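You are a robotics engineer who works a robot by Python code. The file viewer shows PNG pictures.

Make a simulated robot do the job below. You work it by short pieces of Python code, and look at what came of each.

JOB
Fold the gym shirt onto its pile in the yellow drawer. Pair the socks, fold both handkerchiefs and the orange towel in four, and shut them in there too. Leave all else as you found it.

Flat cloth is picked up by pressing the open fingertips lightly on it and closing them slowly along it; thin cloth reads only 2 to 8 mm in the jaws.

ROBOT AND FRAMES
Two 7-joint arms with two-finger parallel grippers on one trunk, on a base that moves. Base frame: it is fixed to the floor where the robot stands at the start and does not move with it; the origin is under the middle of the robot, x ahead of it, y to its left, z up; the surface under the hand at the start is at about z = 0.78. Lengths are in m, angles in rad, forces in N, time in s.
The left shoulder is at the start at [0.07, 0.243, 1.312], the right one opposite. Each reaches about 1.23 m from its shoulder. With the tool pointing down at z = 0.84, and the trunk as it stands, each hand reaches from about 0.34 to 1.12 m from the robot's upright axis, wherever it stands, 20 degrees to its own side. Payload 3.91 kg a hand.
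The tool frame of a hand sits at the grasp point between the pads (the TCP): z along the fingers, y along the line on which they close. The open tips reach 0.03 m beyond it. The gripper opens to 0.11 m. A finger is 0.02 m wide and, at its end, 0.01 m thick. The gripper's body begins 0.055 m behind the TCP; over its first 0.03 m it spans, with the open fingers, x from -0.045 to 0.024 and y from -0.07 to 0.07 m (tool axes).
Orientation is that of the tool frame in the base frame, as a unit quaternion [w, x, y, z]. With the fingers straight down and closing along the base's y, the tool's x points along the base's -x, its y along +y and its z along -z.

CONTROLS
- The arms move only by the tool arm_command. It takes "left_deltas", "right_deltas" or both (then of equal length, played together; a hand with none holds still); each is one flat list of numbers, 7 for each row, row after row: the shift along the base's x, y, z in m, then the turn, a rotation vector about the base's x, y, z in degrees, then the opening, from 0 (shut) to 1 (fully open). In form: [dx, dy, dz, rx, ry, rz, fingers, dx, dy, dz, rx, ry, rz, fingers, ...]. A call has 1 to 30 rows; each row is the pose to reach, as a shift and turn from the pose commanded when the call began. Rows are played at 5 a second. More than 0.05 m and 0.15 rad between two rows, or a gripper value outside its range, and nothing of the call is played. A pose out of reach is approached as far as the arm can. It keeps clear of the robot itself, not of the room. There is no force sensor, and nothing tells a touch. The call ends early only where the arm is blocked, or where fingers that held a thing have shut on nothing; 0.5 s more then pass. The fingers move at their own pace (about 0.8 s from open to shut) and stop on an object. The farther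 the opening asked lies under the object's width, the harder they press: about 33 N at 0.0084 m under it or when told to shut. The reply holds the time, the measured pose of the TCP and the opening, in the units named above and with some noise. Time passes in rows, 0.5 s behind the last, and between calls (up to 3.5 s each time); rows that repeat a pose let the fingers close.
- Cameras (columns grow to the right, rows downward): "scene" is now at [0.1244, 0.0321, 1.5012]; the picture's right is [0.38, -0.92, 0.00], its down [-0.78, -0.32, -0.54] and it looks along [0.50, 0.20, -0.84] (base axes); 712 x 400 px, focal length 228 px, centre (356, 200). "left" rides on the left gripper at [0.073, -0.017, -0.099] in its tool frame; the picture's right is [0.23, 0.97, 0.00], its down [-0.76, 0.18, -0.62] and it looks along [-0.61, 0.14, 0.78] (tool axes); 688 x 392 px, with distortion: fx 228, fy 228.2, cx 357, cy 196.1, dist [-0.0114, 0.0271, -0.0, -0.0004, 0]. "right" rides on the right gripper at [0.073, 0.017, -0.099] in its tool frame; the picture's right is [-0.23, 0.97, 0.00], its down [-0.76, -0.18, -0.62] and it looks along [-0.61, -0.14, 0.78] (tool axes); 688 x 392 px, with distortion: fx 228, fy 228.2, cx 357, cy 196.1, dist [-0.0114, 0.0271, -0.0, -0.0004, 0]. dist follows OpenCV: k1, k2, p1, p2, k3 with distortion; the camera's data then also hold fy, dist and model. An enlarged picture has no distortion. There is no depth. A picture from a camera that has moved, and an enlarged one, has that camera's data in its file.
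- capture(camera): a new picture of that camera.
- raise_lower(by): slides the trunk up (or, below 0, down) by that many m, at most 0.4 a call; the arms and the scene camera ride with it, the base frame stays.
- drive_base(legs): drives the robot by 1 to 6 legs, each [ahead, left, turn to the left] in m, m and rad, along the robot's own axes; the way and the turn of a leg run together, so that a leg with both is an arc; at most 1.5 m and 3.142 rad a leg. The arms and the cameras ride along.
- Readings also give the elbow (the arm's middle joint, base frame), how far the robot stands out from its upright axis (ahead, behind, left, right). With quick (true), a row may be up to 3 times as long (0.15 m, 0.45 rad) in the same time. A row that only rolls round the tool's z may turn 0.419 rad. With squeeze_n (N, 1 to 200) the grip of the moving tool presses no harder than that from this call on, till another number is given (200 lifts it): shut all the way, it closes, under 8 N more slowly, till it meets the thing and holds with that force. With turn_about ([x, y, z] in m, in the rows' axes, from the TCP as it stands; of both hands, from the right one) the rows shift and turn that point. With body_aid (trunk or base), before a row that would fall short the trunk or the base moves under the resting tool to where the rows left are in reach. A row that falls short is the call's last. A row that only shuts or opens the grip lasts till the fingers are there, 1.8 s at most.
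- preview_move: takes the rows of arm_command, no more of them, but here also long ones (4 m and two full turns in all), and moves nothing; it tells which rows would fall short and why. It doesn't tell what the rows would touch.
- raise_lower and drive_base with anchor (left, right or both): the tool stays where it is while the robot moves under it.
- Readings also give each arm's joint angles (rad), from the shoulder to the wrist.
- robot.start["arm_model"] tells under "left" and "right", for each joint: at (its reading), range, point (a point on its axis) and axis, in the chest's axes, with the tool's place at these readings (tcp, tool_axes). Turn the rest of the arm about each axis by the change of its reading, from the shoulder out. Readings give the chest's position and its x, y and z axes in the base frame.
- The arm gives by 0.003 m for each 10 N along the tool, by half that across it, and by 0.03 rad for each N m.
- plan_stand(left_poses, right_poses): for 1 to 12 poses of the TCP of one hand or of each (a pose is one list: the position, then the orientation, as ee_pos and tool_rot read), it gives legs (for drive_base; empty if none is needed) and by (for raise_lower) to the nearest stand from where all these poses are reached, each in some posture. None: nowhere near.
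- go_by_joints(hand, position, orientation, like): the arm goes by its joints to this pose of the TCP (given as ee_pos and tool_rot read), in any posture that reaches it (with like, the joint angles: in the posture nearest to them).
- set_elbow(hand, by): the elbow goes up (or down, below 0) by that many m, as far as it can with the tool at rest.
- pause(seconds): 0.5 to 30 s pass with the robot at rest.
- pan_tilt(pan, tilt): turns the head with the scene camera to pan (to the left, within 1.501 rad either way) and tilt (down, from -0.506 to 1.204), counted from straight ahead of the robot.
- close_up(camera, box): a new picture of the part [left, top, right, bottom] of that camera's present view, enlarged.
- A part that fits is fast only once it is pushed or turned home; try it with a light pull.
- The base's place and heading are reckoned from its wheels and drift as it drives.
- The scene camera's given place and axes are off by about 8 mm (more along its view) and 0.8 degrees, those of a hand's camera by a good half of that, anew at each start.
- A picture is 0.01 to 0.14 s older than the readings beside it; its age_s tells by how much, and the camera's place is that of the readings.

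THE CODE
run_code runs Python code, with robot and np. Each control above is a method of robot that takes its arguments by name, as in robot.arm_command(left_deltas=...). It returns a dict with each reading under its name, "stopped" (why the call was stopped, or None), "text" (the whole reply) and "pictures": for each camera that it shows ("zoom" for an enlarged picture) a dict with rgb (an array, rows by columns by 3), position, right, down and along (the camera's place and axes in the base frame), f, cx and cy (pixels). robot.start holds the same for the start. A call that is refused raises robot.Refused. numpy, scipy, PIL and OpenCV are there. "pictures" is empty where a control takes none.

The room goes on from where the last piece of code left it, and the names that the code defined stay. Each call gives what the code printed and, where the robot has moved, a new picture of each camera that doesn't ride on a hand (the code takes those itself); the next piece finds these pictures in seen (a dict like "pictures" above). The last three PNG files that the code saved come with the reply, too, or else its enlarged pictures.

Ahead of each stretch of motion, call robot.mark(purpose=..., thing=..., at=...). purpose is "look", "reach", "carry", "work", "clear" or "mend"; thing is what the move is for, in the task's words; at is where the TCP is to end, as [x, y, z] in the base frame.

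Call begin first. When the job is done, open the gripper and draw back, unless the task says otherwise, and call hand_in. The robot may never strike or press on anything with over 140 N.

Request:
begin()

```text
The code runs in /workdir/runs/start0.
clock: 0.0
left_ee_pos: [0.2919, 0.3353, 0.801]
left_tool_rot: [0.0, 0.0, 1.0, -0.001]
left_opening: 0.11
left_joint angles: [-0.611, 0.75, -0.075, 2.503, 0.541, -1.684, 0.625]
left_elbow: [-0.128, 0.61, 0.966]
right_ee_pos: [0.8523, 0.134, 0.8842]
right_tool_rot: [-0.001, 0.0, 1.0, -0.001]
right_opening: 0.11
right_joint angles: [0.744, -0.148, -0.572, 1.216, 0.297, -1.911, 0.628]
right_elbow: [0.453, -0.143, 0.941]
trunk travel left (down, up): [-0.757, 0.183]
robot x, y, heading: [0.0019, 0.0004, 0.001]
stands out: [0.92, 0.27, 0.71, 0.32]
chest position: [0.0041, 0.003, 1.3138]
chest axes: [[1.0, 0.0, -0.0032], [0.0, 1.0, -0.0023], [0.0032, 0.0023, 1.0]]
head pan, tilt: [0.391, 0.998]
at 0 s; pictures: scene
```

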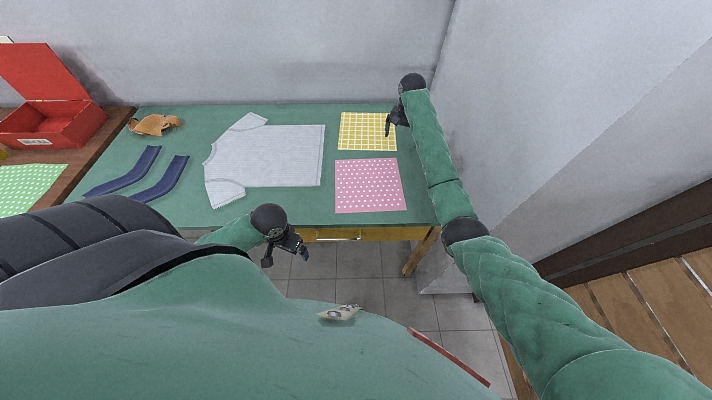

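```python
print(robot.start.keys())
for k,v in robot.start.items():
    if k!='pictures': print(k, v)
p=robot.start['pictures']['scene']
print({k:v for k,v in p.items() if k!='rgb'})
from PIL import Image
def sv(pic,name,s=1):
    im=Image.fromarray(pic['rgb'])
    if s!=1: im=im.resize((int(im.width*s),int(im.height*s)),Image.LANCZOS)
    im.save(name)
z=robot.close_up(camera='scene',box=[60,80,300,240]); print(z.keys()); print(z['text'])
sv(z['pictures']['zoom'],'a.png')
z2=robot.close_up(camera='scene',box=[250,80,490,290]); sv(z2['pictures']['zoom'],'b.png')
print(z2['pictures']['zoom']['rgb'].shape)
```

```text
dict_keys(['stopped', 'text', 'clock', 'left_ee_pos', 'left_tool_rot', 'left_opening', 'left_joint angles', 'left_elbow', 'right_ee_pos', 'right_tool_rot', 'right_opening', 'right_joint angles', 'right_elbow', 'trunk travel left (down, up)', 'robot x, y, heading', 'stands out', 'chest position', 'chest axes', 'head pan, tilt', 'pictures', 'arm_model'])
stopped None
text clock: 0.0
left_ee_pos: [0.2919, 0.3353, 0.801]
left_tool_rot: [0.0, 0.0, 1.0, -0.001]
left_opening: 0.11
left_joint angles: [-0.611, 0.75, -0.075, 2.503, 0.541, -1.684, 0.625]
left_elbow: [-0.128, 0.61, 0.966]
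right_ee_pos: [0.8523, 0.134, 0.8842]
right_tool_rot: [-0.001, 0.0, 1.0, -0.001]
right_opening: 0.11
right_joint angles: [0.744, -0.148, -0.572, 1.216, 0.297, -1.911, 0.628]
right_elbow: [0.453, -0.143, 0.941]
trunk travel left (down, up): [-0.757, 0.183]
robot x, y, heading: [0.0019, 0.0004, 0.001]
stands out: [0.92, 0.27, 0.71, 0.32]
chest position: [0.0041, 0.003, 1.3138]
chest axes: [[1.0, 0.0, -0.0032], [0.0, 1.0, -0.0023], [0.0032, 0.0023, 1.0]]
head pan, tilt: [0.391, 0.998]
clock 0.0
left_ee_pos [0.2919, 0.3353, 0.801]
left_tool_rot [0.0, 0.0, 1.0, -0.001]
left_opening 0.11
left_joint angles [-0.611, 0.75, -0.075, 2.503, 0.541, -1.684, 0.625]
left_elbow [-0.128, 0.61, 0.966]
right_ee_pos [0.8523, 0.134, 0.8842]
right_tool_rot [-0.001, 0.0, 1.0, -0.001]
right_opening 0.11
right_joint angles [0.744, -0.148, -0.572, 1.216, 0.297, -1.911, 0.628]
right_elbow [0.453, -0.143, 0.941]
trunk travel left (down, up) [-0.757, 0.183]
robot x, y, heading [0.0019, 0.0004, 0.001]
stands out [0.92, 0.27, 0.71, 0.32]
chest position [0.0041, 0.003, 1.3138]
chest axes [[1.0, 0.0, -0.0032], [0.0, 1.0, -0.0023], [0.0032, 0.0023, 1.0]]
head pan, tilt [0.391, 0.998]
arm_model {'left': {'at': [-0.61139, 0.75119, -0.0754, 2.50263, 0.54123, -1.68389, 0.6243], 'range': [[-1.15192, 2.96706], [-0.40143, 2.56563], [-2.56563, 2.56563], [0.03491, 2.51327], [-2.86234, 2.86234], [-2.00713, 2.00713], [-3.00197, 3.00197]], 'point': [[0.0659, 0.1529, -0.0012], [0.0659, 0.2395, -0.001], [-0.0019, 0.3504, -0.0981], [-0.1307, 0.6073, -0.3473], [0.0122, 0.5281, -0.3604], [0.2858, 0.3309, -0.3213], [0.2861, 0.3311, -0.3763]], 'axis': [[0.0, -1.0, -0.0023], [0.8206, 0.0013, -0.5714], [0.4177, -0.6838, 0.5983], [-0.4507, -0.7277, -0.5171], [-0.8058, 0.5809, -0.1151], [-0.5842, -0.8116, -0.0062], [-0.0054, -0.0037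, 1.0]], 'slides': [False, False, False, False, False, False, False], 'tcp': [0.2868, 0.3316, -0.5113], 'tool_axes': [[-1.0, -0.0004, -0.0054], [-0.0004, 1.0, 0.0037], [0.0054, 0.0037, -1.0]]}, 'right': {'at': [0.74264, -0.14783, -0.57282, 1.21684, 0.29636, -1.91079, 0.62867], 'range': [[-1.15192, 2.96706], [-0.40143, 2.56563], [-2.56563, 2.56563], [0.03491, 2.51327], [-2.86234, 2.86234], [-2.00713, 2.00713], [-3.00197, 3.00197]], 'point': [[0.0659, -0.1589, -0.002], [0.0659, -0.2455, -0.0021], [0.1748, -0.2214, -0.12], [0.4498, -0.1451, -0.3715], [0.5874, -0.0585, -0.3506], [0.8457, 0.1293, -0.2354], [0.846, 0.1295, -0.2904]], 'axis': [[0.0, -1.0, -0.0023], [-0.7345, 0.0016, -0.6786], [0.6712, 0.1489, -0.7262], [0.4821, -0.8318, 0.275], [0.7608, 0.5532, 0.3394], [0.588, -0.8089, 0.0003], [0.0053, 0.0034, -1.0]], 'slides': [False, False, False, False, False, False, False], 'tcp': [0.8467, 0.13, -0.4254], 'tool_axes': [[-1.0, 0.0002, -0.0053], [0.0002, 1.0, 0.0034], [0.0053, 0.0034, -1.0]]}}
{'position': array([0.1244, 0.0321, 1.5012]), 'right': array([ 3.805e-01, -9.248e-01,  9.000e-04]), 'down': array([-0.7795, -0.3213, -0.5378]), 'along': array([ 0.4976,  0.2039, -0.8431]), 'f': 228.0, 'cx': 356.0, 'cy': 200.0, 'age_s': 0.027}
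dict_keys(['stopped', 'text', '2.50 times; it has an f, cx and cy of its own', 'pictures'])
2.50 times; it has an f, cx and cy of its own
(400, 712, 3)
at 0 s; pictures: a.png, b.png
```

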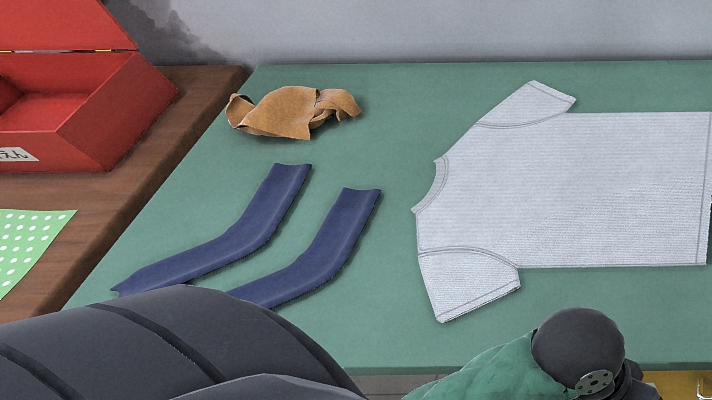

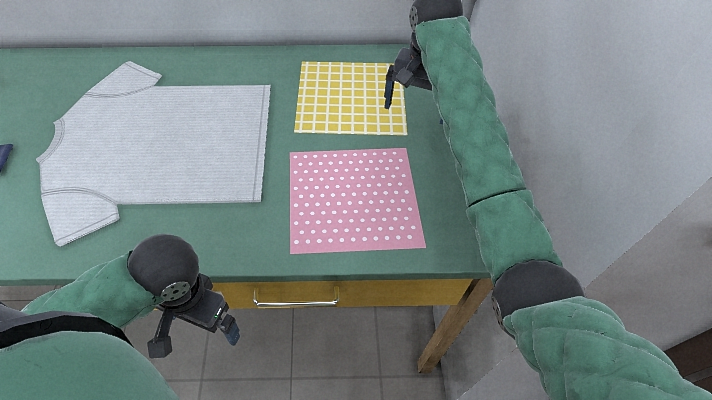

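```python
import cv2
from scipy.spatial.transform import Rotation as Rot
np.set_printoptions(precision=4,suppress=True,linewidth=160)
def ray(p,u,v):
    if 'dist' in p and p['dist'] is not None:
        K=np.array([[p['f'],0,p['cx']],[0,p.get('fy',p['f']),p['cy']],[0,0,1]])
        x,y=cv2.undistortPoints(np.array([[[u,v]]],float),K,np.array(p['dist'],float))[0,0]
    else:
        x=(u-p['cx'])/p['f'];y=(v-p['cy'])/p['f']
    d=np.array(p['along'])+x*np.array(p['right'])+y*np.array(p['down'])
    return np.array(p['position']),d/np.linalg.norm(d)
def onz(p,u,v,z=0.78):
    o,d=ray(p,u,v); return o+d*(z-o[2])/d[2]
def proj(p,P):
    P=np.atleast_2d(P)-p['position']
    x=P@p['right']/(P@p['along']);y=P@p['down']/(P@p['along'])
    if 'dist' in p and p['dist'] is not None:
        k1,k2,p1,p2,k3=p['dist'];r2=x*x+y*y;c=1+k1*r2+k2*r2*r2+k3*r2**3
        x,y=x*c+2*p1*x*y+p2*(r2+2*x*x),y*c+p1*(r2+2*y*y)+2*p2*x*y
    return np.c_[x*p['f']+p['cx'],y*p.get('fy',p['f'])+p['cy']]
def tri(obs):
    A=np.zeros((3,3));b=np.zeros(3)
    for p,u,v in obs:
        o,d=ray(p,u,v);M=np.eye(3)-np.outer(d,d);A+=M;b+=M@o
    X=np.linalg.solve(A,b)
    return X,[np.linalg.norm(np.cross(X-ray(p,u,v)[0],ray(p,u,v)[1])) for p,u,v in obs]
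S0=p;A0=z['pictures']['zoom'];B0=z2['pictures']['zoom']
for n,pic,u,v in [('tbl FL',A0,262,64),('tbl front a',B0,0,280),('tbl front b',B0,480,274),('tbl back',B0,0,47),('tbl back2',B0,400,44),
 ('yel',B0,301,61),('yel',B0,400,63),('yel',B0,407,135),('yel',B0,294,132),('pink',B0,290,152),('pink',B0,407,148),('pink',B0,426,248),('pink',B0,290,254),
 ('hem',B0,270,84),('hem',B0,262,202),('pit far',B0,155,86),('pit near',B0,118,204),('sleeve',B0,161,75),('sleeve',B0,130,61),('sleeve',B0,119,219),('sleeve',B0,58,247),('neck',A0,435,160),('neck',A0,412,210),('towel',A0,295,115)]:
    print(n,onz(pic,u,v))
L=robot.capture(camera='left');R=robot.capture(camera='right')
L0=L['pictures']['left'];R0=R['pictures']['right']
print({k:v for k,v in L0.items() if k!='rgb'})
sv(L0,'a.png',1.5);sv(R0,'b.png',1.5)
```

```text
tbl FL [0.6629 1.4293 0.78  ]
tbl front a [0.2172 0.7213 0.78  ]
tbl front b [ 0.5641 -0.0888  0.78  ]
tbl back [0.7479 1.2437 0.78  ]
tbl back2 [1.1704 0.2551 0.78  ]
yel [1.0023 0.4726 0.78  ]
yel [1.0932 0.2309 0.78  ]
yel [0.8523 0.1389 0.78  ]
yel [0.7624 0.3815 0.78  ]
pink [0.7033 0.3639 0.78  ]
pink [0.8138 0.1273 0.78  ]
pink [0.5799 0.0184 0.78  ]
pink [0.4687 0.2538 0.78  ]
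hem [0.8902 0.5069 0.78  ]
hem [0.5573 0.3587 0.78  ]
pit far [0.7742 0.7683 0.78  ]
pit near [0.4407 0.6283 0.78  ]
sleeve [0.8154 0.7785 0.78  ]
sleeve [0.8319 0.8854 0.78  ]
sleeve [0.411  0.6035 0.78  ]
sleeve [0.3132 0.6715 0.78  ]
neck [0.5785 0.9125 0.78  ]
neck [0.4707 0.8664 0.78  ]
towel [0.5728 1.2402 0.78  ]
{'position': array([0.2187, 0.3185, 0.8993]), 'right': array([-0.2271,  0.9739, -0.0012]), 'down': array([0.7624, 0.1786, 0.6221]), 'along': array([ 0.6061,  0.1404, -0.7829]), 'f': 228.0, 'cx': 357.0, 'cy': 196.1, 'fy': 228.2, 'dist': array([-0.0114,  0.0271, -0.    , -0.0004,  0.    ]), 'model': 'radial', 'age_s': 0.042}
at 0 s; pictures: a.png, b.png
```

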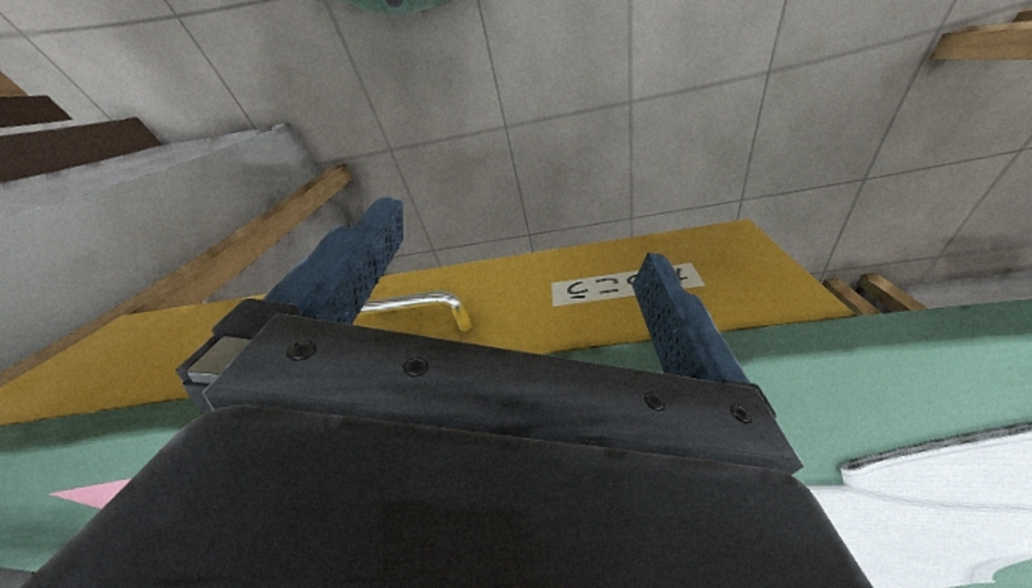

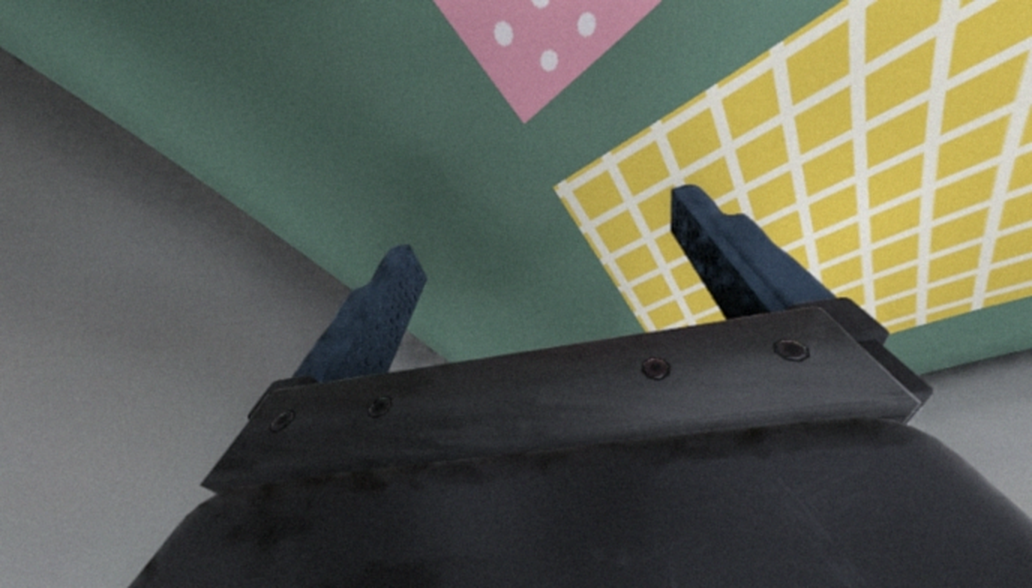

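```python
print('pink corner',tri([(B0,407,148),(R0,525/1.5,123/1.5)]))
print('yel corner',tri([(B0,407,135),(R0,553/1.5,187/1.5)]))
print(onz(R0,525/1.5,123/1.5),onz(R0,553/1.5,187/1.5))
z=robot.close_up(camera='scene',box=[290,205,410,272]); C0=z['pictures']['zoom']; sv(C0,'a.png',1.5)
z=robot.close_up(camera='scene',box=[0,100,200,230]); sv(z['pictures']['zoom'],'b.png',1.5)
z=robot.close_up(camera='left',box=[200,140,520,260]); LZ=z['pictures']['zoom']; Image.fromarray(LZ['rgb']).rotate(180).save('c.png')
```

```text
pink corner (array([0.8223, 0.1318, 0.7698]), [np.float64(0.0033781010921750763), np.float64(0.0033781010921749917)])
yel corner (array([0.8619, 0.1418, 0.7698]), [np.float64(0.0014815429947479958), np.float64(0.0014815429947480675)])
[0.8193 0.1358 0.78  ] [0.8574 0.1436 0.78  ]
at 0 s; pictures: a.png, b.png, c.png
```

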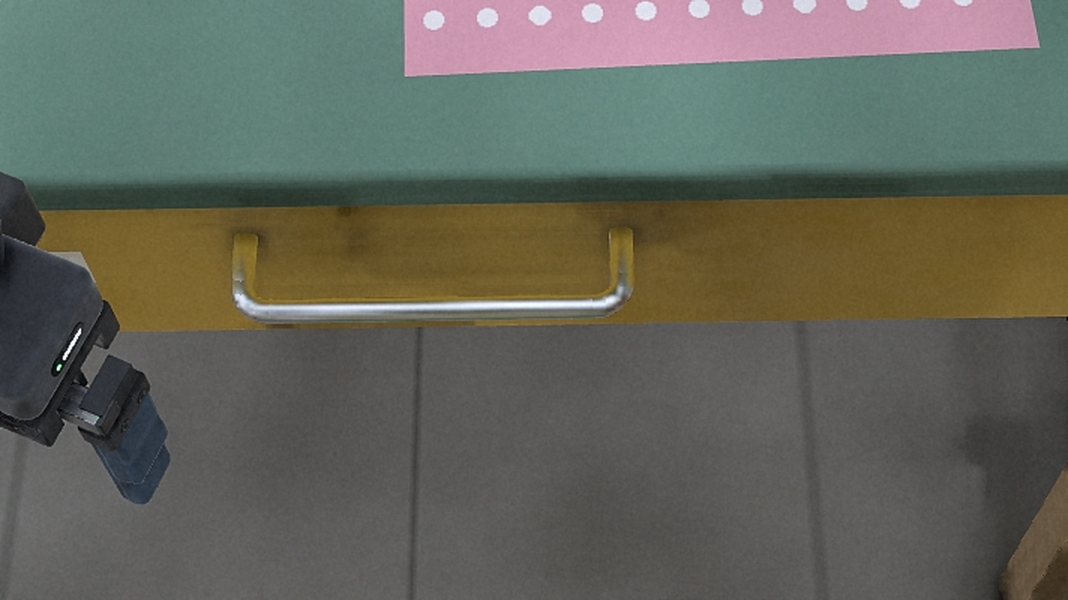

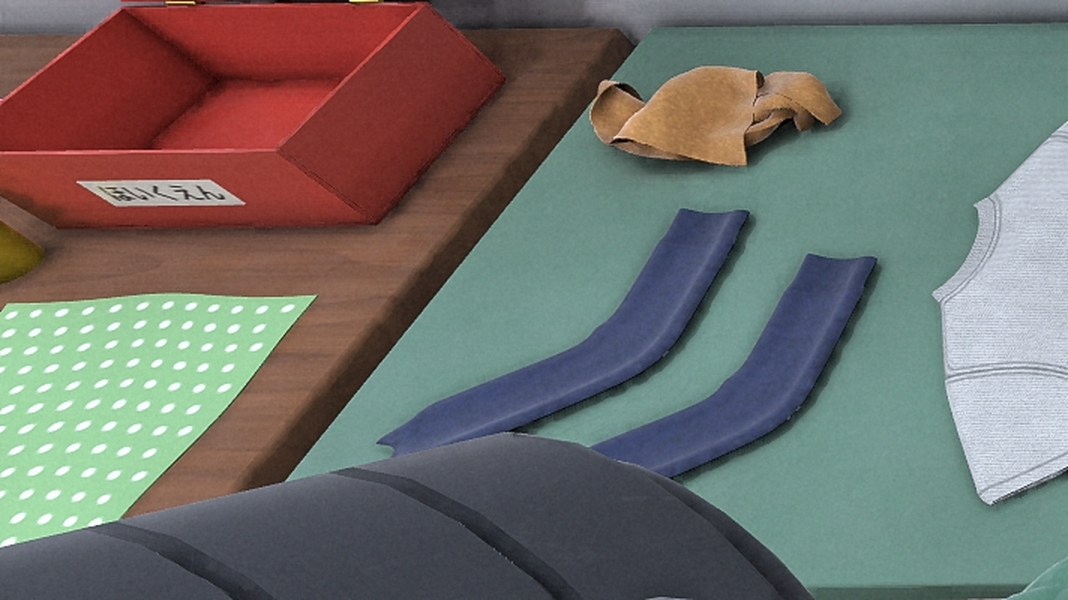

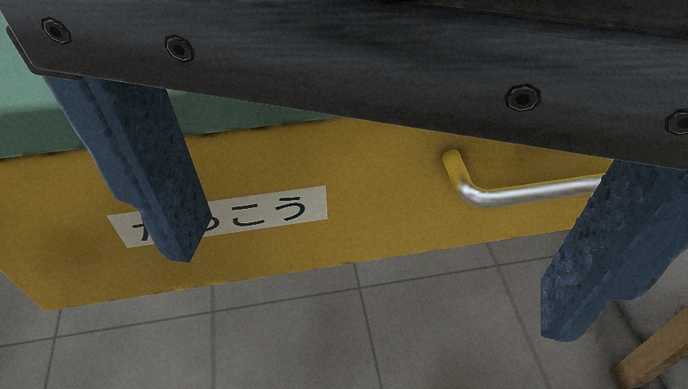

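```python
TH=np.radians(23.2)
U=np.array([np.cos(TH),np.sin(TH),0]);V=np.array([-np.sin(TH),np.cos(TH),0]);Z=np.array([0,0,1.])
def T(P): P=np.array(P);return np.array([P@U,P@V,P[...,2]]).T
def W(u,v,z): return u*U+v*V+z*Z
from PIL import ImageDraw
def topview(pics,u0,u1,v0,v1,z=0.775,res=0.001,name=None,grid=0.05):
    # picture: up = +u, right = -v
    us=np.arange(u1,u0,-res);vs=np.arange(v1,v0,-res)
    uu,vv=np.meshgrid(us,vs,indexing='ij')
    P=uu[...,None]*U+vv[...,None]*V+z*Z
    out=np.zeros(uu.shape+(3,),np.uint8)
    if isinstance(pics,dict): pics=[pics]
    for p in pics:
        q=proj(p,P.reshape(-1,3)).reshape(uu.shape+(2,)).astype(np.float32)
        h,w=p['rgb'].shape[:2]
        ok=(q[...,0]>=0)&(q[...,0]<w-1)&(q[...,1]>=0)&(q[...,1]<h-1)&(((P-p['position'])@p['along'])>0.01)
        im=cv2.remap(p['rgb'],q[...,0],q[...,1],cv2.INTER_CUBIC)
        out[ok]=im[ok]
    im=Image.fromarray(out).convert('RGBA');ov=Image.new('RGBA',im.size,(0,0,0,0));d=ImageDraw.Draw(ov)
    if grid:
        for u in np.arange(np.ceil(u0/grid)*grid,u1,grid):
            y=(u1-u)/res;d.line([(0,y),(im.width,y)],fill=(255,255,255,60));d.text((2,y-11),'%.2f'%u,fill=(255,0,0,255))
        for v in np.arange(np.ceil(v0/grid)*grid,v1,grid):
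            x=(v1-v)/res;d.line([(x,0),(x,im.height)],fill=(255,255,255,60));d.text((x+2,2),'%.2f'%v,fill=(255,0,0,255))
    im=Image.alpha_composite(im,ov).convert('RGB')
    if name: im.save(name)
    return out
topview([S0,A0,B0],0.3,1.25,-0.45,1.3,res=0.00125,name='a.png',grid=0.1)
print('post L base',tri([(C0,245/1.5,236/1.5),(LZ,688-451,389-153)]))
X=tri([(C0,245/1.5,236/1.5),(LZ,688-451,389-153)])[0];print(T(X))
X=tri([(C0,250/1.5,308/1.5),(LZ,688-472,389-197)]);print(X,T(X[0]))
zz=X[0][2]
print(T(onz(C0,250/1.5,308/1.5,zz)),T(onz(C0,615/1.5,302/1.5,zz)),T(onz(C0,430/1.5,310/1.5,zz)))
def onu(p,a,b,u):
    o,d=ray(p,a,b);return o+d*(u-o@U)/(d@U)
for uu in [0.48,0.49,0.5,0.51]:
    print(uu,T(onu(L0,750/1.5,220/1.5,uu)),T(onu(L0,120/1.5,316/1.5,uu)),T(onu(C0,500/1.5,326/1.5,uu)),T(onu(L0,855/1.5,315/1.5,uu)),T(onu(C0,500/1.5,203/1.5,uu)))
```

```text
post L base (array([0.4068, 0.3062, 0.712 ]), [np.float64(0.0024678304122300355), np.float64(0.002467830412230285)])
[0.4945 0.1212 0.712 ]
(array([0.3813, 0.2916, 0.7075]), [np.float64(0.004014272567250271), np.float64(0.004014272567250397)]) [0.4653 0.1179 0.7075]
[0.4614 0.1159 0.7075] [ 0.4619 -0.0367  0.7075] [0.4594 0.0407 0.7075]
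0.48 [0.48   0.3553 0.6453] [ 0.48   -0.2225  0.6485] [0.48   0.014  0.6389] [0.48   0.355  0.7597] [0.48   0.0095 0.7663]
0.49 [0.49   0.365  0.6287] [ 0.49   -0.2504  0.6322] [0.49   0.015  0.6144] [0.49   0.3647 0.7506] [0.49   0.0104 0.7455]
0.5 [0.5    0.3747 0.6122] [ 0.5    -0.2784  0.6159] [0.5    0.0159 0.59  ] [0.5    0.3743 0.7415] [0.5    0.0112 0.7246]
0.51 [0.51   0.3843 0.5957] [ 0.51   -0.3063  0.5995] [0.51   0.0169 0.5656] [0.51   0.384  0.7324] [0.51   0.012  0.7038]
at 0 s; pictures: a.png
```

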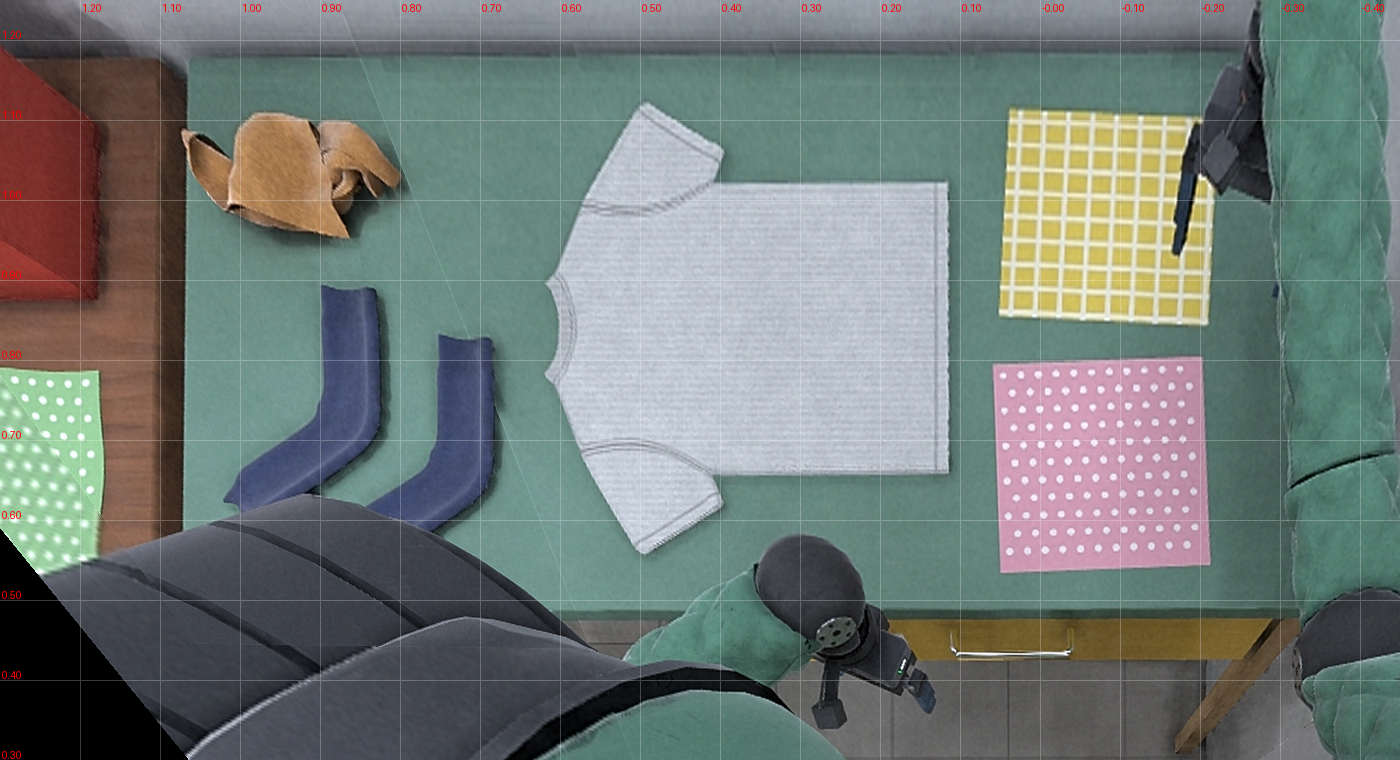

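```python
z=robot.close_up(camera='scene',box=[360,200,712,400]); D0=z['pictures']['zoom']; sv(D0,'a.png',1.5)
for n,pic,a,b,zz in [('wall corner floor',S0,419,293,0),('wall floor',S0,414,262,0),('wall floor2',S0,468,293,0),('door',S0,480,305,0),('door',S0,520,398,0),('leg',S0,407,276,0),('wallcorner L',L0,283/1.5,125/1.5,0),('leg L',L0,345/1.5,172/1.5,0),('left leg',L0,940/1.5,45/1.5,0),('base',L0,400/1.5,12/1.5,0.0),('base',L0,400/1.5,12/1.5,0.2),('base',L0,400/1.5,12/1.5,0.3),('table right R',R0,0,50/1.5,0.775),('table right R',R0,400/1.5,325/1.5,0.775),('back corner',S0,432,102,0.775)]:
    print(n,T(onz(pic,a,b,zz)),onz(pic,a,b,zz))
print(T(robot.start['right_elbow']),T(robot.start['left_elbow']),T(robot.start['right_ee_pos']),T(robot.start['left_ee_pos']))
help(robot)
```

```text
wall corner floor [ 0.3952 -0.4154  0.    ] [ 0.5269 -0.2261  0.    ]
wall floor [ 0.5895 -0.4138  0.    ] [ 0.7048 -0.1481  0.    ]
wall floor2 [ 0.3908 -0.7192  0.    ] [ 0.6425 -0.5071  0.    ]
door [ 0.3218 -0.7727  0.    ] [ 0.6002 -0.5834  0.    ]
door [-0.1079 -0.8422  0.    ] [ 0.2326 -0.8166  0.    ]
leg [ 0.4992 -0.3549  0.    ] [ 0.5986 -0.1295  0.    ]
wallcorner L [ 0.4145 -0.4253  0.    ] [ 0.5485 -0.2277  0.    ]
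leg L [ 0.5415 -0.3389  0.    ] [ 0.6312 -0.0982  0.    ]
left leg [0.5329 1.0108 0.    ] [0.0916 1.139  0.    ]
base [ 0.2665 -0.0615  0.    ] [0.2692 0.0485 0.    ]
base [ 0.2799 -0.0019  0.2   ] [0.258  0.1085 0.2   ]
base [0.2865 0.0279 0.3   ] [0.2524 0.1386 0.3   ]
table right R [ 0.6482 -0.3789  0.775 ] [ 0.745  -0.0929  0.775 ]
table right R [ 0.8678 -0.3767  0.775 ] [ 0.946  -0.0044  0.775 ]
back corner [ 1.1898 -0.4315  0.775 ] [1.2636 0.0722 0.775 ]
[ 0.36   -0.3099  0.941 ] [0.1227 0.6111 0.966 ] [ 0.8362 -0.2126  0.8842] [0.4004 0.1932 0.801 ]
Help on Robot in module __main__ object:

class Robot(builtins.object)
 |  Methods defined here:
 |
 |  __copy__ lambda self, *memo
 |
 |  __deepcopy__ lambda self, *memo
 |
 |  __getattr__(self, name)
 |
 |  __init__(self)
 |      Initialize self.  See help(type(self)) for accurate signature.
 |
 |  ----------------------------------------------------------------------
 |  Data descriptors defined here:
 |
 |  __dict__
 |      dictionary for instance variables
 |
 |  __weakref__
 |      list of weak references to the object
 |
 |  ----------------------------------------------------------------------
 |  Data and other attributes defined here:
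 |
 |  Refused = <class '__main__.Refused'>
at 0 s; pictures: a.png
```

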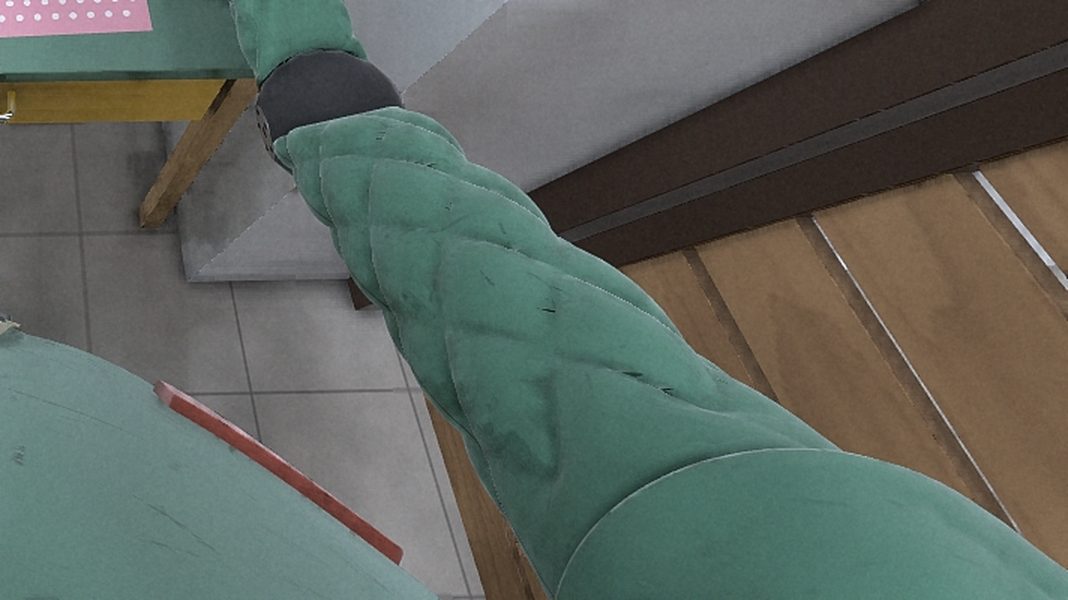

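```python
state=dict(robot.start)
def q2R(q): return Rot.from_quat([q[1],q[2],q[3],q[0]])
def R2q(R): x,y,z,w=R.as_quat(); return [w,x,y,z]
for tgt in [(-0.1,-0.33,-0.15),(-0.15,-0.33,-0.3),(-0.25,-0.33,-0.3)]:
    rows=[]
    n=12
    for i in range(1,n+1):
        rows+= [tgt[0]*i/n,tgt[1]*i/n,tgt[2]*i/n,0,0,0,1]
    try:
        r=robot.preview_move(left_deltas=rows); print(tgt,r['text'])
    except robot.Refused as e: print(e)
```

```text
(-0.1, -0.33, -0.15) every row is in reach
(-0.15, -0.33, -0.3) every row is in reach
(-0.25, -0.33, -0.3) every row is in reach
at 0 s; pictures: scene
```

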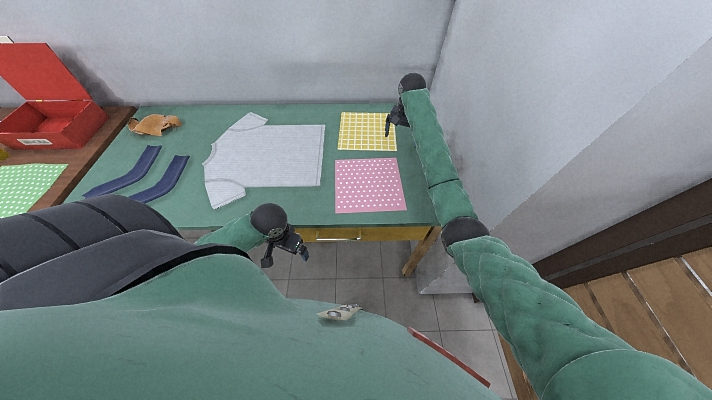

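```python
for tgt in [(-0.3,-0.33,-0.15),(-0.4,-0.33,-0.15),(-0.5,-0.33,-0.15),(-0.3,-0.33,0.05),(-0.2,-0.33,0.3),(-0.2,-0.33,-0.5)]:
    rows=[0.05,-0.33,tgt[2],0,0,0,1]
    n=20
    for i in range(1,n+1):
        rows+= [0.05+(tgt[0]-0.05)*i/n,tgt[1],tgt[2],0,0,0,1]
    try:
        r=robot.preview_move(left_deltas=rows); print(tgt,r['text'])
    except robot.Refused as e: print(e)
z=robot.close_up(camera='left',box=[180,0,380,110]); sv(z['pictures']['zoom'],'a.png')
```

```text
(-0.3, -0.33, -0.15) left hand would fall short: row 19, 20, 21 (row 19: the arm would meet the robot's body; short by 0.015 m and 0.0 rad; no clear posture reaches the last pose from here; it does with the base -0.071 m ahead and 0.071 to the left; it does with the tool turned by [0.0, 0.524, 0.0] rad about the base axes; with body_aid the robot looks for a place from which the rows are in reach)
(-0.4, -0.33, -0.15) left hand would fall short: row 15, 16, 17, 18, 19, 20, 21 (row 15: the arm would meet the robot's body; short by 0.021 m and 0.0 rad; no clear posture reaches the last pose from here; it does with the base 0.2 m ahead and 0.0 to the left; with body_aid the robot looks for a place from which the rows are in reach)
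(-0.5, -0.33, -0.15) left hand would fall short: row 12, 13, 14, 15, 16, 17, 18, 19, 20, 21 (row 12: the arm would meet the robot's body; short by 0.008 m and 0.0 rad; no clear posture reaches the last pose from here; it does with the base 0.1 m ahead and 0.0 to the left; with body_aid the robot looks for a place from which the rows are in reach)
(-0.3, -0.33, 0.05) left hand would fall short: row 1, 8, 9, 10, 11, 12, 13, 14, 15, 16, 17, 18, 19, 20, 21 (row 1: joint 4 at its end (1 is at the shoulder); short by 0.302 m and 0.0 rad; no clear posture reaches the last pose from here; it does with the base -0.071 m ahead and 0.071 to the left and the trunk moved by 0.15; with body_aid the robot looks for a place from which the rows are in reach)
(-0.2, -0.33, 0.3) left hand would fall short: row 1, 2, 3, 4, 5, 6, 7, 8, 9, 10, 11, 12, 13, 14, 15, 16, 17, 18, 19, 20, 21 (row 1: joint 4 at its end (1 is at the shoulder); short by 0.438 m and 0.0 rad; the last pose is in reach with the trunk moved by -0.55 m; with body_aid the robot looks for a place from which the rows are in reach)
(-0.2, -0.33, -0.5) left hand would fall short: row 13, 14, 15, 16, 17, 18, 19, 20, 21 (row 13: the arm would meet the robot's body; short by 0.013 m and 0.0 rad; no clear posture reaches the last pose from here; it does with the base -0.141 m ahead and 0.141 to the left; with body_aid the robot looks for a place from which the rows are in reach)
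at 0 s; pictures: scene, a.png
```

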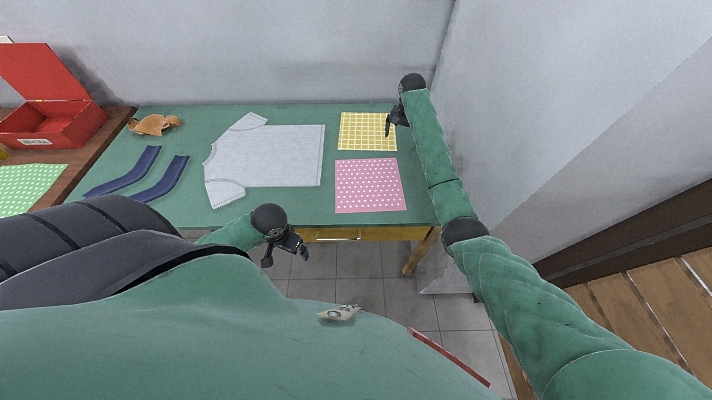

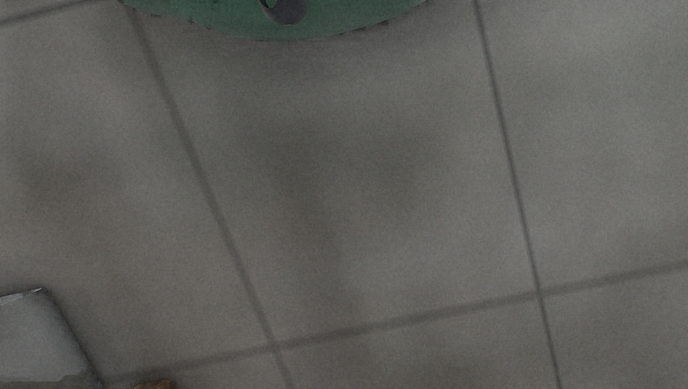

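```python
robot.mark(purpose='look',thing='floor on the left and the other table',at=list(state['left_ee_pos']))
r=robot.pan_tilt(pan=1.25,tilt=0.75); print(r['text'])
S1=r['pictures']['scene']; sv(S1,'a.png',1.6)
```

```text
clock: 1.6
left_ee_pos: [0.2922, 0.3352, 0.8009]
left_tool_rot: [-0.001, 0.0, 1.0, -0.001]
left_opening: 0.11
left_joint angles: [-0.611, 0.75, -0.075, 2.501, 0.543, -1.684, 0.625]
left_elbow: [-0.127, 0.609, 0.965]
right_ee_pos: [0.852, 0.1339, 0.8842]
right_tool_rot: [-0.001, 0.0, 1.0, -0.001]
right_opening: 0.11
right_joint angles: [0.742, -0.148, -0.572, 1.216, 0.297, -1.913, 0.628]
right_elbow: [0.453, -0.143, 0.941]
trunk travel left (down, up): [-0.757, 0.183]
robot x, y, heading: [0.0019, 0.0004, 0.001]
stands out: [0.92, 0.27, 0.71, 0.32]
chest position: [0.0041, 0.003, 1.3138]
chest axes: [[1.0, 0.0, -0.0032], [0.0, 1.0, -0.0023], [0.0032, 0.0023, 1.0]]
head pan, tilt: [1.248, 0.75]
Traceback (most recent call last):
  File "code8", line 4, in <module>
    S1=r['pictures']['scene']; sv(S1,'a.png',1.6)
       ~~~~~~~~~~~~~^^^^^^^^^
KeyError: 'scene'
at 2 s; pictures: scene
```

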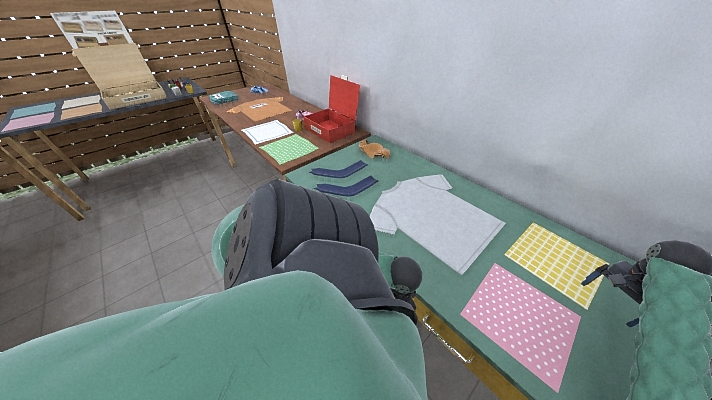

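```python
S1=seen['scene']
state.update({k:v for k,v in r.items() if k not in('pictures',)})
cmd={}
def upd(r):
    state.update({k:v for k,v in r.items() if k!='pictures'})
def sync(hands=('left','right')):
    for h in hands:
        g=cmd[h][2] if h in cmd else state[h+'_opening']/0.11
        cmd[h]=[np.array(state[h+'_ee_pos'],float),q2R(state[h+'_tool_rot']),min(1,g)]
def show():
    for h in('left','right'):
        print(h,'tcp',T(state[h+'_ee_pos']),'cmd',T(cmd[h][0]),'open',state[h+'_opening'],'elbow',T(state[h+'_elbow']),'q',np.round(state[h+'_joint angles'],2))
    x,y,hd=state['robot x, y, heading'];print('base',T([x,y,0])[:2],np.degrees(hd-TH),'chest z',state['chest position'][2],'t',state['clock'],'stopped',state['stopped'])
def leg_to(u,v,hd=None):
    x,y,h=state['robot x, y, heading'];hd=TH if hd is None else hd
    d=(W(u,v,0)-np.array([x,y,0]))[:2];th=hd-h
    a=-(h+th/2);s=np.sinc(th/2/np.pi)
    return [float((np.cos(a)*d[0]-np.sin(a)*d[1])/s),float((np.sin(a)*d[0]+np.cos(a)*d[1])/s),float(th)]
sync()
lg=leg_to(0.0,0.33);print(lg)
robot.mark(purpose='reach',thing='yellow drawer',at=list(W(0.40,0.04,0.72)))
r=robot.drive_base(legs=[lg]);upd(r);sync();print(r['text'][-400:]);show()
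r=robot.pan_tilt(pan=0.0,tilt=1.05);upd(r)
```

```text
[-0.06860109454064942, 0.325492299048008, 0.40391638646268446]
11
right_joint angles: [0.742, -0.147, -0.572, 1.218, 0.297, -1.913, 0.628]
right_elbow: [0.337, 0.357, 0.941]
trunk travel left (down, up): [-0.757, 0.183]
robot x, y, heading: [-0.1371, 0.3123, 0.407]
stands out: [0.92, 0.27, 0.71, 0.32]
chest position: [-0.1329, 0.3127, 1.3138]
chest axes: [[0.9179, 0.3969, -0.0033], [-0.3969, 0.9179, -0.0018], [0.0023, 0.003, 1.0]]
head pan, tilt: [1.25, 0.75]
left tcp [0.2881 0.6724 0.8013] cmd [0.2881 0.6724 0.8013] open 0.11 elbow [-0.1322  0.9455  0.965 ] q [-0.61  0.75 -0.08  2.5   0.54 -1.69  0.62]
right tcp [0.8486 0.4725 0.8841] cmd [0.8486 0.4725 0.8841] open 0.11 elbow [0.4504 0.1954 0.941 ] q [ 0.74 -0.15 -0.57  1.22  0.3  -1.91  0.63]
base [-0.003   0.3411] 0.11938226182450297 chest z 1.3138 t 4.4 stopped None
at 6 s; pictures: scene
```

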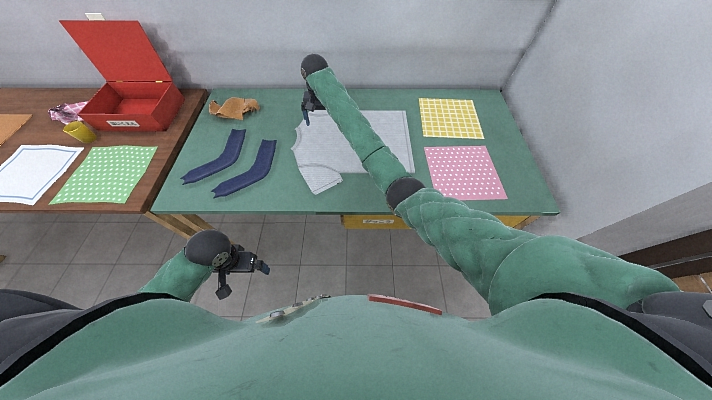

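```python
S2=seen['scene']
def cap(c): 
    r=robot.capture(camera=c); return r['pictures'][c]
def zoom(c,box):
    return robot.close_up(camera=c,box=[int(b) for b in box])['pictures']['zoom']
def tiles(boxes=None):
    boxes=boxes or [[140,70,370,230],[330,70,570,240]]
    return [cap('scene')]+[zoom('scene',b) for b in boxes]
t=tiles()
topview(t,0.3,1.25,-0.45,1.3,res=0.00125,name='a.png',grid=0.1)
R1=cap('right');L1=cap('left');sv(R1,'b.png',1.5);sv(L1,'c.png',1.5)
print({k:v for k,v in S2.items() if k!='rgb'})
```

```text
{'position': array([-0.021 ,  0.3618,  1.4975]), 'right': array([ 0.3962, -0.9181,  0.0023]), 'down': array([-0.797 , -0.3452, -0.4957]), 'along': array([ 0.4559,  0.1946, -0.8685]), 'f': 228.0, 'cx': 356.0, 'cy': 200.0, 'age_s': 0.027}
at 6 s; pictures: a.png, b.png, c.png
```

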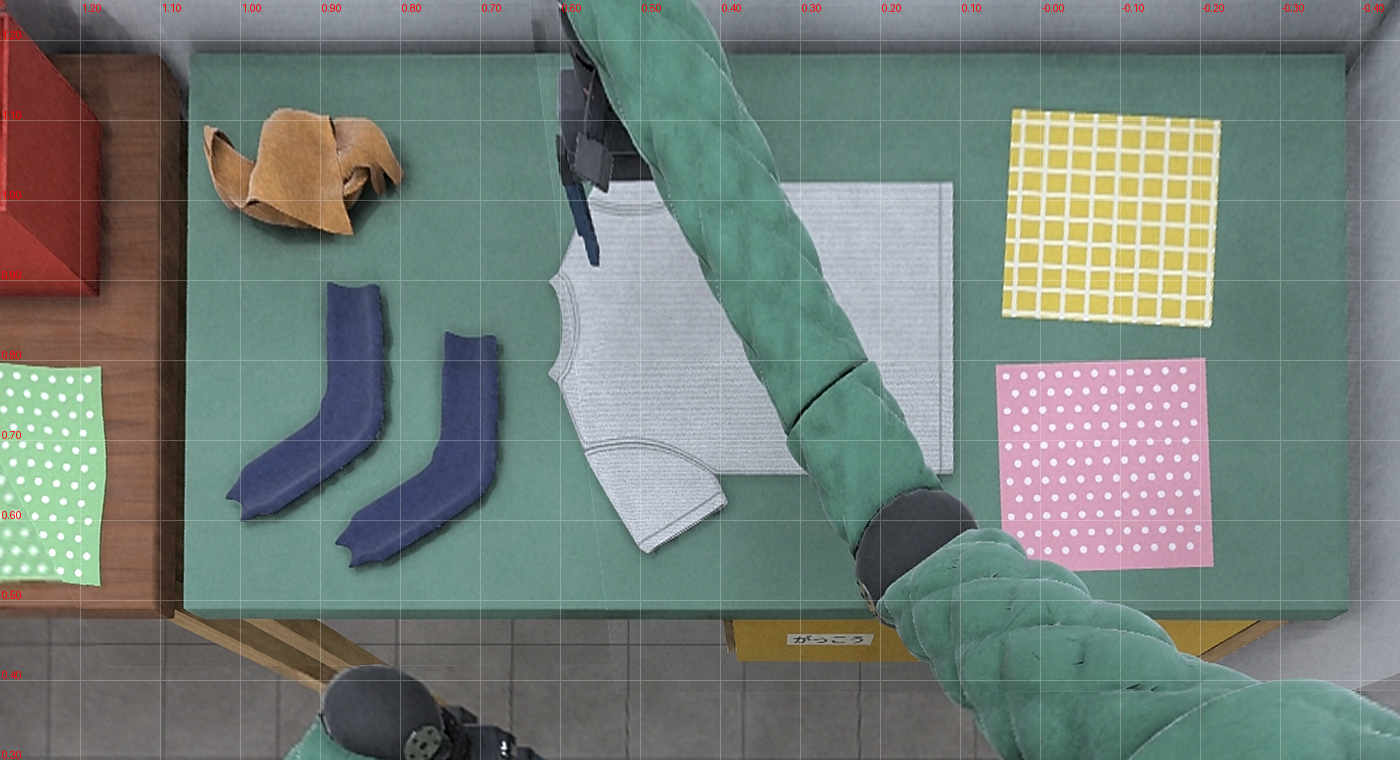

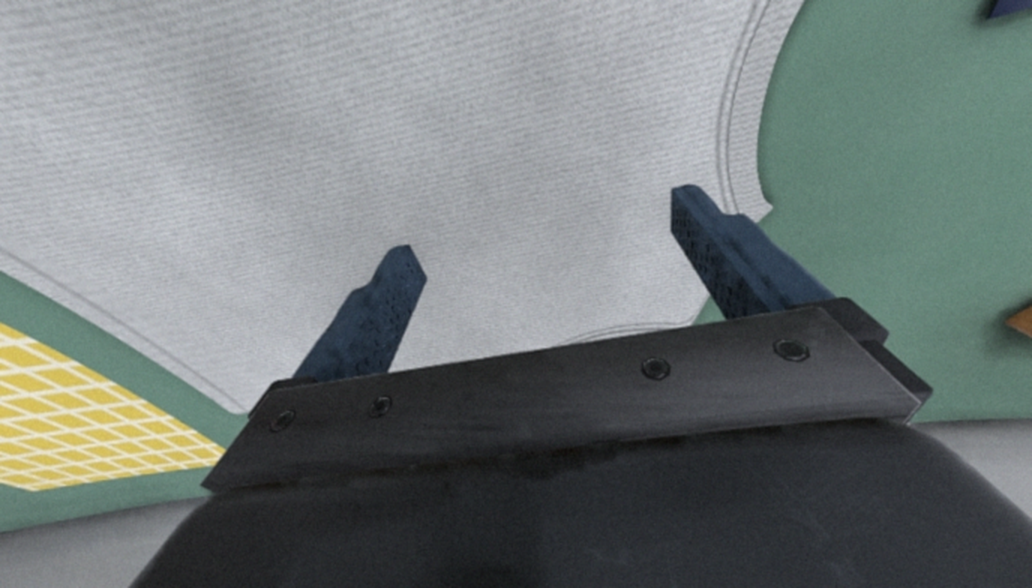

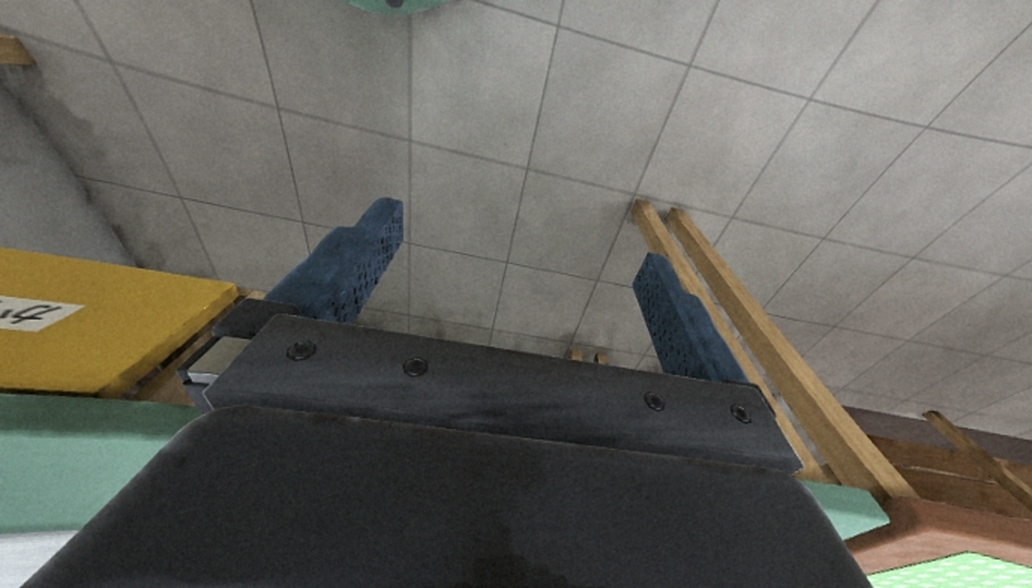

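```python
from scipy.interpolate import PchipInterpolator
from scipy.spatial.transform import Slerp
RD=q2R([0,0,1,0])
def Rt(yaw=0,lu=0,lv=0):
    return Rot.from_rotvec(np.radians(-lu*V+lv*U))*Rot.from_rotvec([0,0,TH+np.radians(yaw)])*RD
def plan(left=None,right=None,step=0.04,astep=0.13,smooth=True,gstep=1.0,steps=None):
    hs={h:w for h,w in(('left',left),('right',right)) if w}
    K={}
    for h,w in hs.items():
        P=[cmd[h][0]];R=[cmd[h][1]];G=[cmd[h][2]]
        for (pp,rr,gg) in w:
            P.append(P[-1] if pp is None else W(*pp));R.append(R[-1] if rr is None else rr);G.append(G[-1] if gg is None else gg/0.11)
        K[h]=(np.array(P),R,np.array(G))
    n=len(next(iter(K.values()))[0]);assert all(len(k[0])==n for k in K.values())
    for scale in np.arange(1,3,0.07):
        d=[]
        for i in range(n-1):
            st=steps[i] if steps else step
            d.append(max([1e-3]+[max(np.linalg.norm(P[i+1]-P[i])/st,(R[i+1]*R[i].inv()).magnitude()/astep,abs(G[i+1]-G[i])/gstep) for P,R,G in K.values()])*scale)
        if not smooth: d=np.ceil(np.array(d)-1e-6)
        t=np.r_[0,np.cumsum(d)];N=max(1,int(np.ceil(t[-1]-1e-6)));ts=np.clip(np.linspace(0,t[-1],N+1)[1:],0,t[-1])
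        out={};ok=True
        for h,(P,R,G) in K.items():
            pp=PchipInterpolator(t,P)(ts) if (smooth and n>2) else np.array([np.interp(ts,t,P[:,j]) for j in range(3)]).T
            rr=Slerp(t,Rot.concatenate(R))(ts);gg=np.interp(ts,t,G)
            out[h]=[(pp[i],rr[i],float(np.clip(gg[i],0,1))) for i in range(N)]
            pr=[(cmd[h][0],cmd[h][1])]+out[h]
            for a,b in zip(pr[:-1],pr[1:]):
                if np.linalg.norm(a[0]-b[0])>0.049 or (a[1].inv()*b[1]).magnitude()>0.148: ok=False
        if ok: return out
    raise Exception('no plan')
def rows(h,seq):
    o=[]
    for pp,rr,gg in seq: o+=list(map(float,pp-cmd[h][0]))+list(map(float,np.degrees((rr*cmd[h][1].inv()).as_rotvec())))+[gg]
    return o
def preview(pl):
    N=len(next(iter(pl.values())));idx=np.unique(np.linspace(0,N-1,min(N,30)).round().astype(int))
    r=robot.preview_move(**{h+'_deltas':rows(h,[s[i] for i in idx]) for h,s in pl.items()})
    print('preview',N,'rows:',r['text']);return r['text'].startswith('every row')
def play(pl,**kw):
    N=len(next(iter(pl.values())));nc=int(np.ceil(N/30));sz=int(np.ceil(N/nc))
    for i in range(0,N,sz):
        r=robot.arm_command(**{h+'_deltas':rows(h,s[i:i+sz]) for h,s in pl.items()},**kw);upd(r)
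        for h,s in pl.items(): cmd[h]=list(s[i:i+sz][-1])
        err=max(np.linalg.norm(np.array(state[h+'_ee_pos'])-cmd[h][0]) for h in pl)
        if r['stopped'] or err>0.015:
            print('STOPPED',r['stopped'],err,r['text']);sync(tuple(pl));return False
    return True
def mv(left=None,right=None,kw={},**k):
    pl=plan(left,right,**k)
    if not preview(pl): raise Exception('not in reach')
    if not play(pl,**kw): show();raise Exception('stopped')
def mark(p,thing,at): robot.mark(purpose=p,thing=thing,at=[float(x) for x in W(*at)])
pl=plan(right=[((0.55,0.17,0.90),Rt(45,15),0.08),((0.39,0.06,0.83),Rt(80,45),0.06),((0.385,0.04,0.738),Rt(90,70),0.05)])
if preview(pl):
    mark('reach','yellow drawer handle',(0.385,0.04,0.738));play(pl);show()
    R2=cap('right');sv(R2,'a.png',1.5);Z1=zoom('scene',[370,170,520,260]);sv(Z1,'b.png',1.5)
```

```text
preview 21 rows: right hand would fall short: row 15, 16, 17, 18 (row 15: joint 4 at its end (1 is at the shoulder); short by 0.029 m and 0.105 rad; another posture of the arm reaches the last pose; with body_aid the robot looks for a place from which the rows are in reach)
at 6 s; pictures: scene
```

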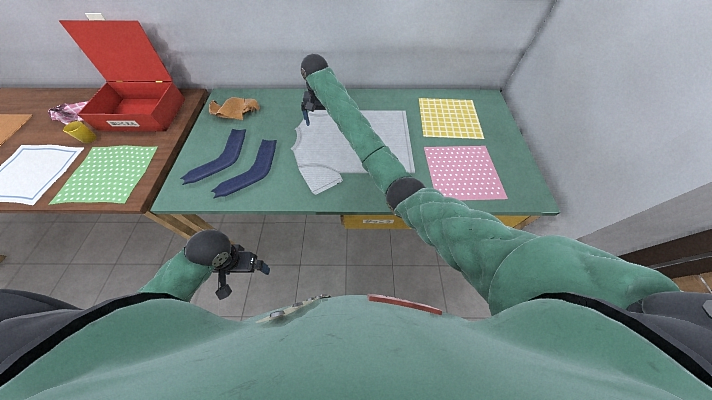

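```python
w=[((0.58,0.17,0.88),Rt(45,25),0.08),((0.42,0.06,0.80),Rt(80,58),0.06),((0.39,0.04,0.736),Rt(90,70),0.05)]
preview(plan(right=w))
preview(plan(right=w+[((0.46,0.04,0.71),None,None),((0.12,0.04,0.71),None,None)]))
```

```text
preview 19 rows: every row is in reach
preview 60 rows: every row is in reach
at 6 s; pictures: scene
```

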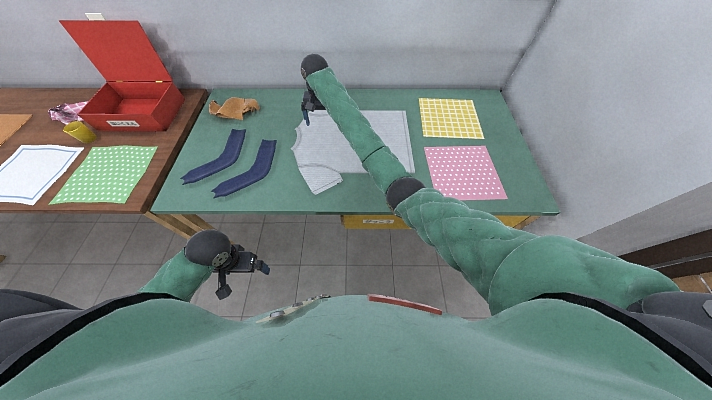

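```python
mark('reach','yellow drawer handle',(0.39,0.04,0.736));mv(right=w);show()
R2=cap('right');sv(R2,'a.png',1.5);Z1=zoom('scene',[380,170,530,260]);sv(Z1,'b.png',1.5)
```

```text
preview 19 rows: every row is in reach
left tcp [0.2878 0.6721 0.8013] cmd [0.2881 0.6724 0.8013] open 0.11 elbow [-0.1309  0.9461  0.965 ] q [-0.61  0.75 -0.08  2.5   0.55 -1.68  0.62]
right tcp [0.3888 0.0394 0.7363] cmd [0.39  0.04  0.736] open 0.05 elbow [ 0.0037 -0.3595  1.023 ] q [-0.3   1.05 -0.9   2.21 -1.07 -1.03  0.26]
base [-0.0029  0.3407] 0.06208648231142377 chest z 1.3138 t 10.6 stopped None
at 11 s; pictures: scene, a.png, b.png
```

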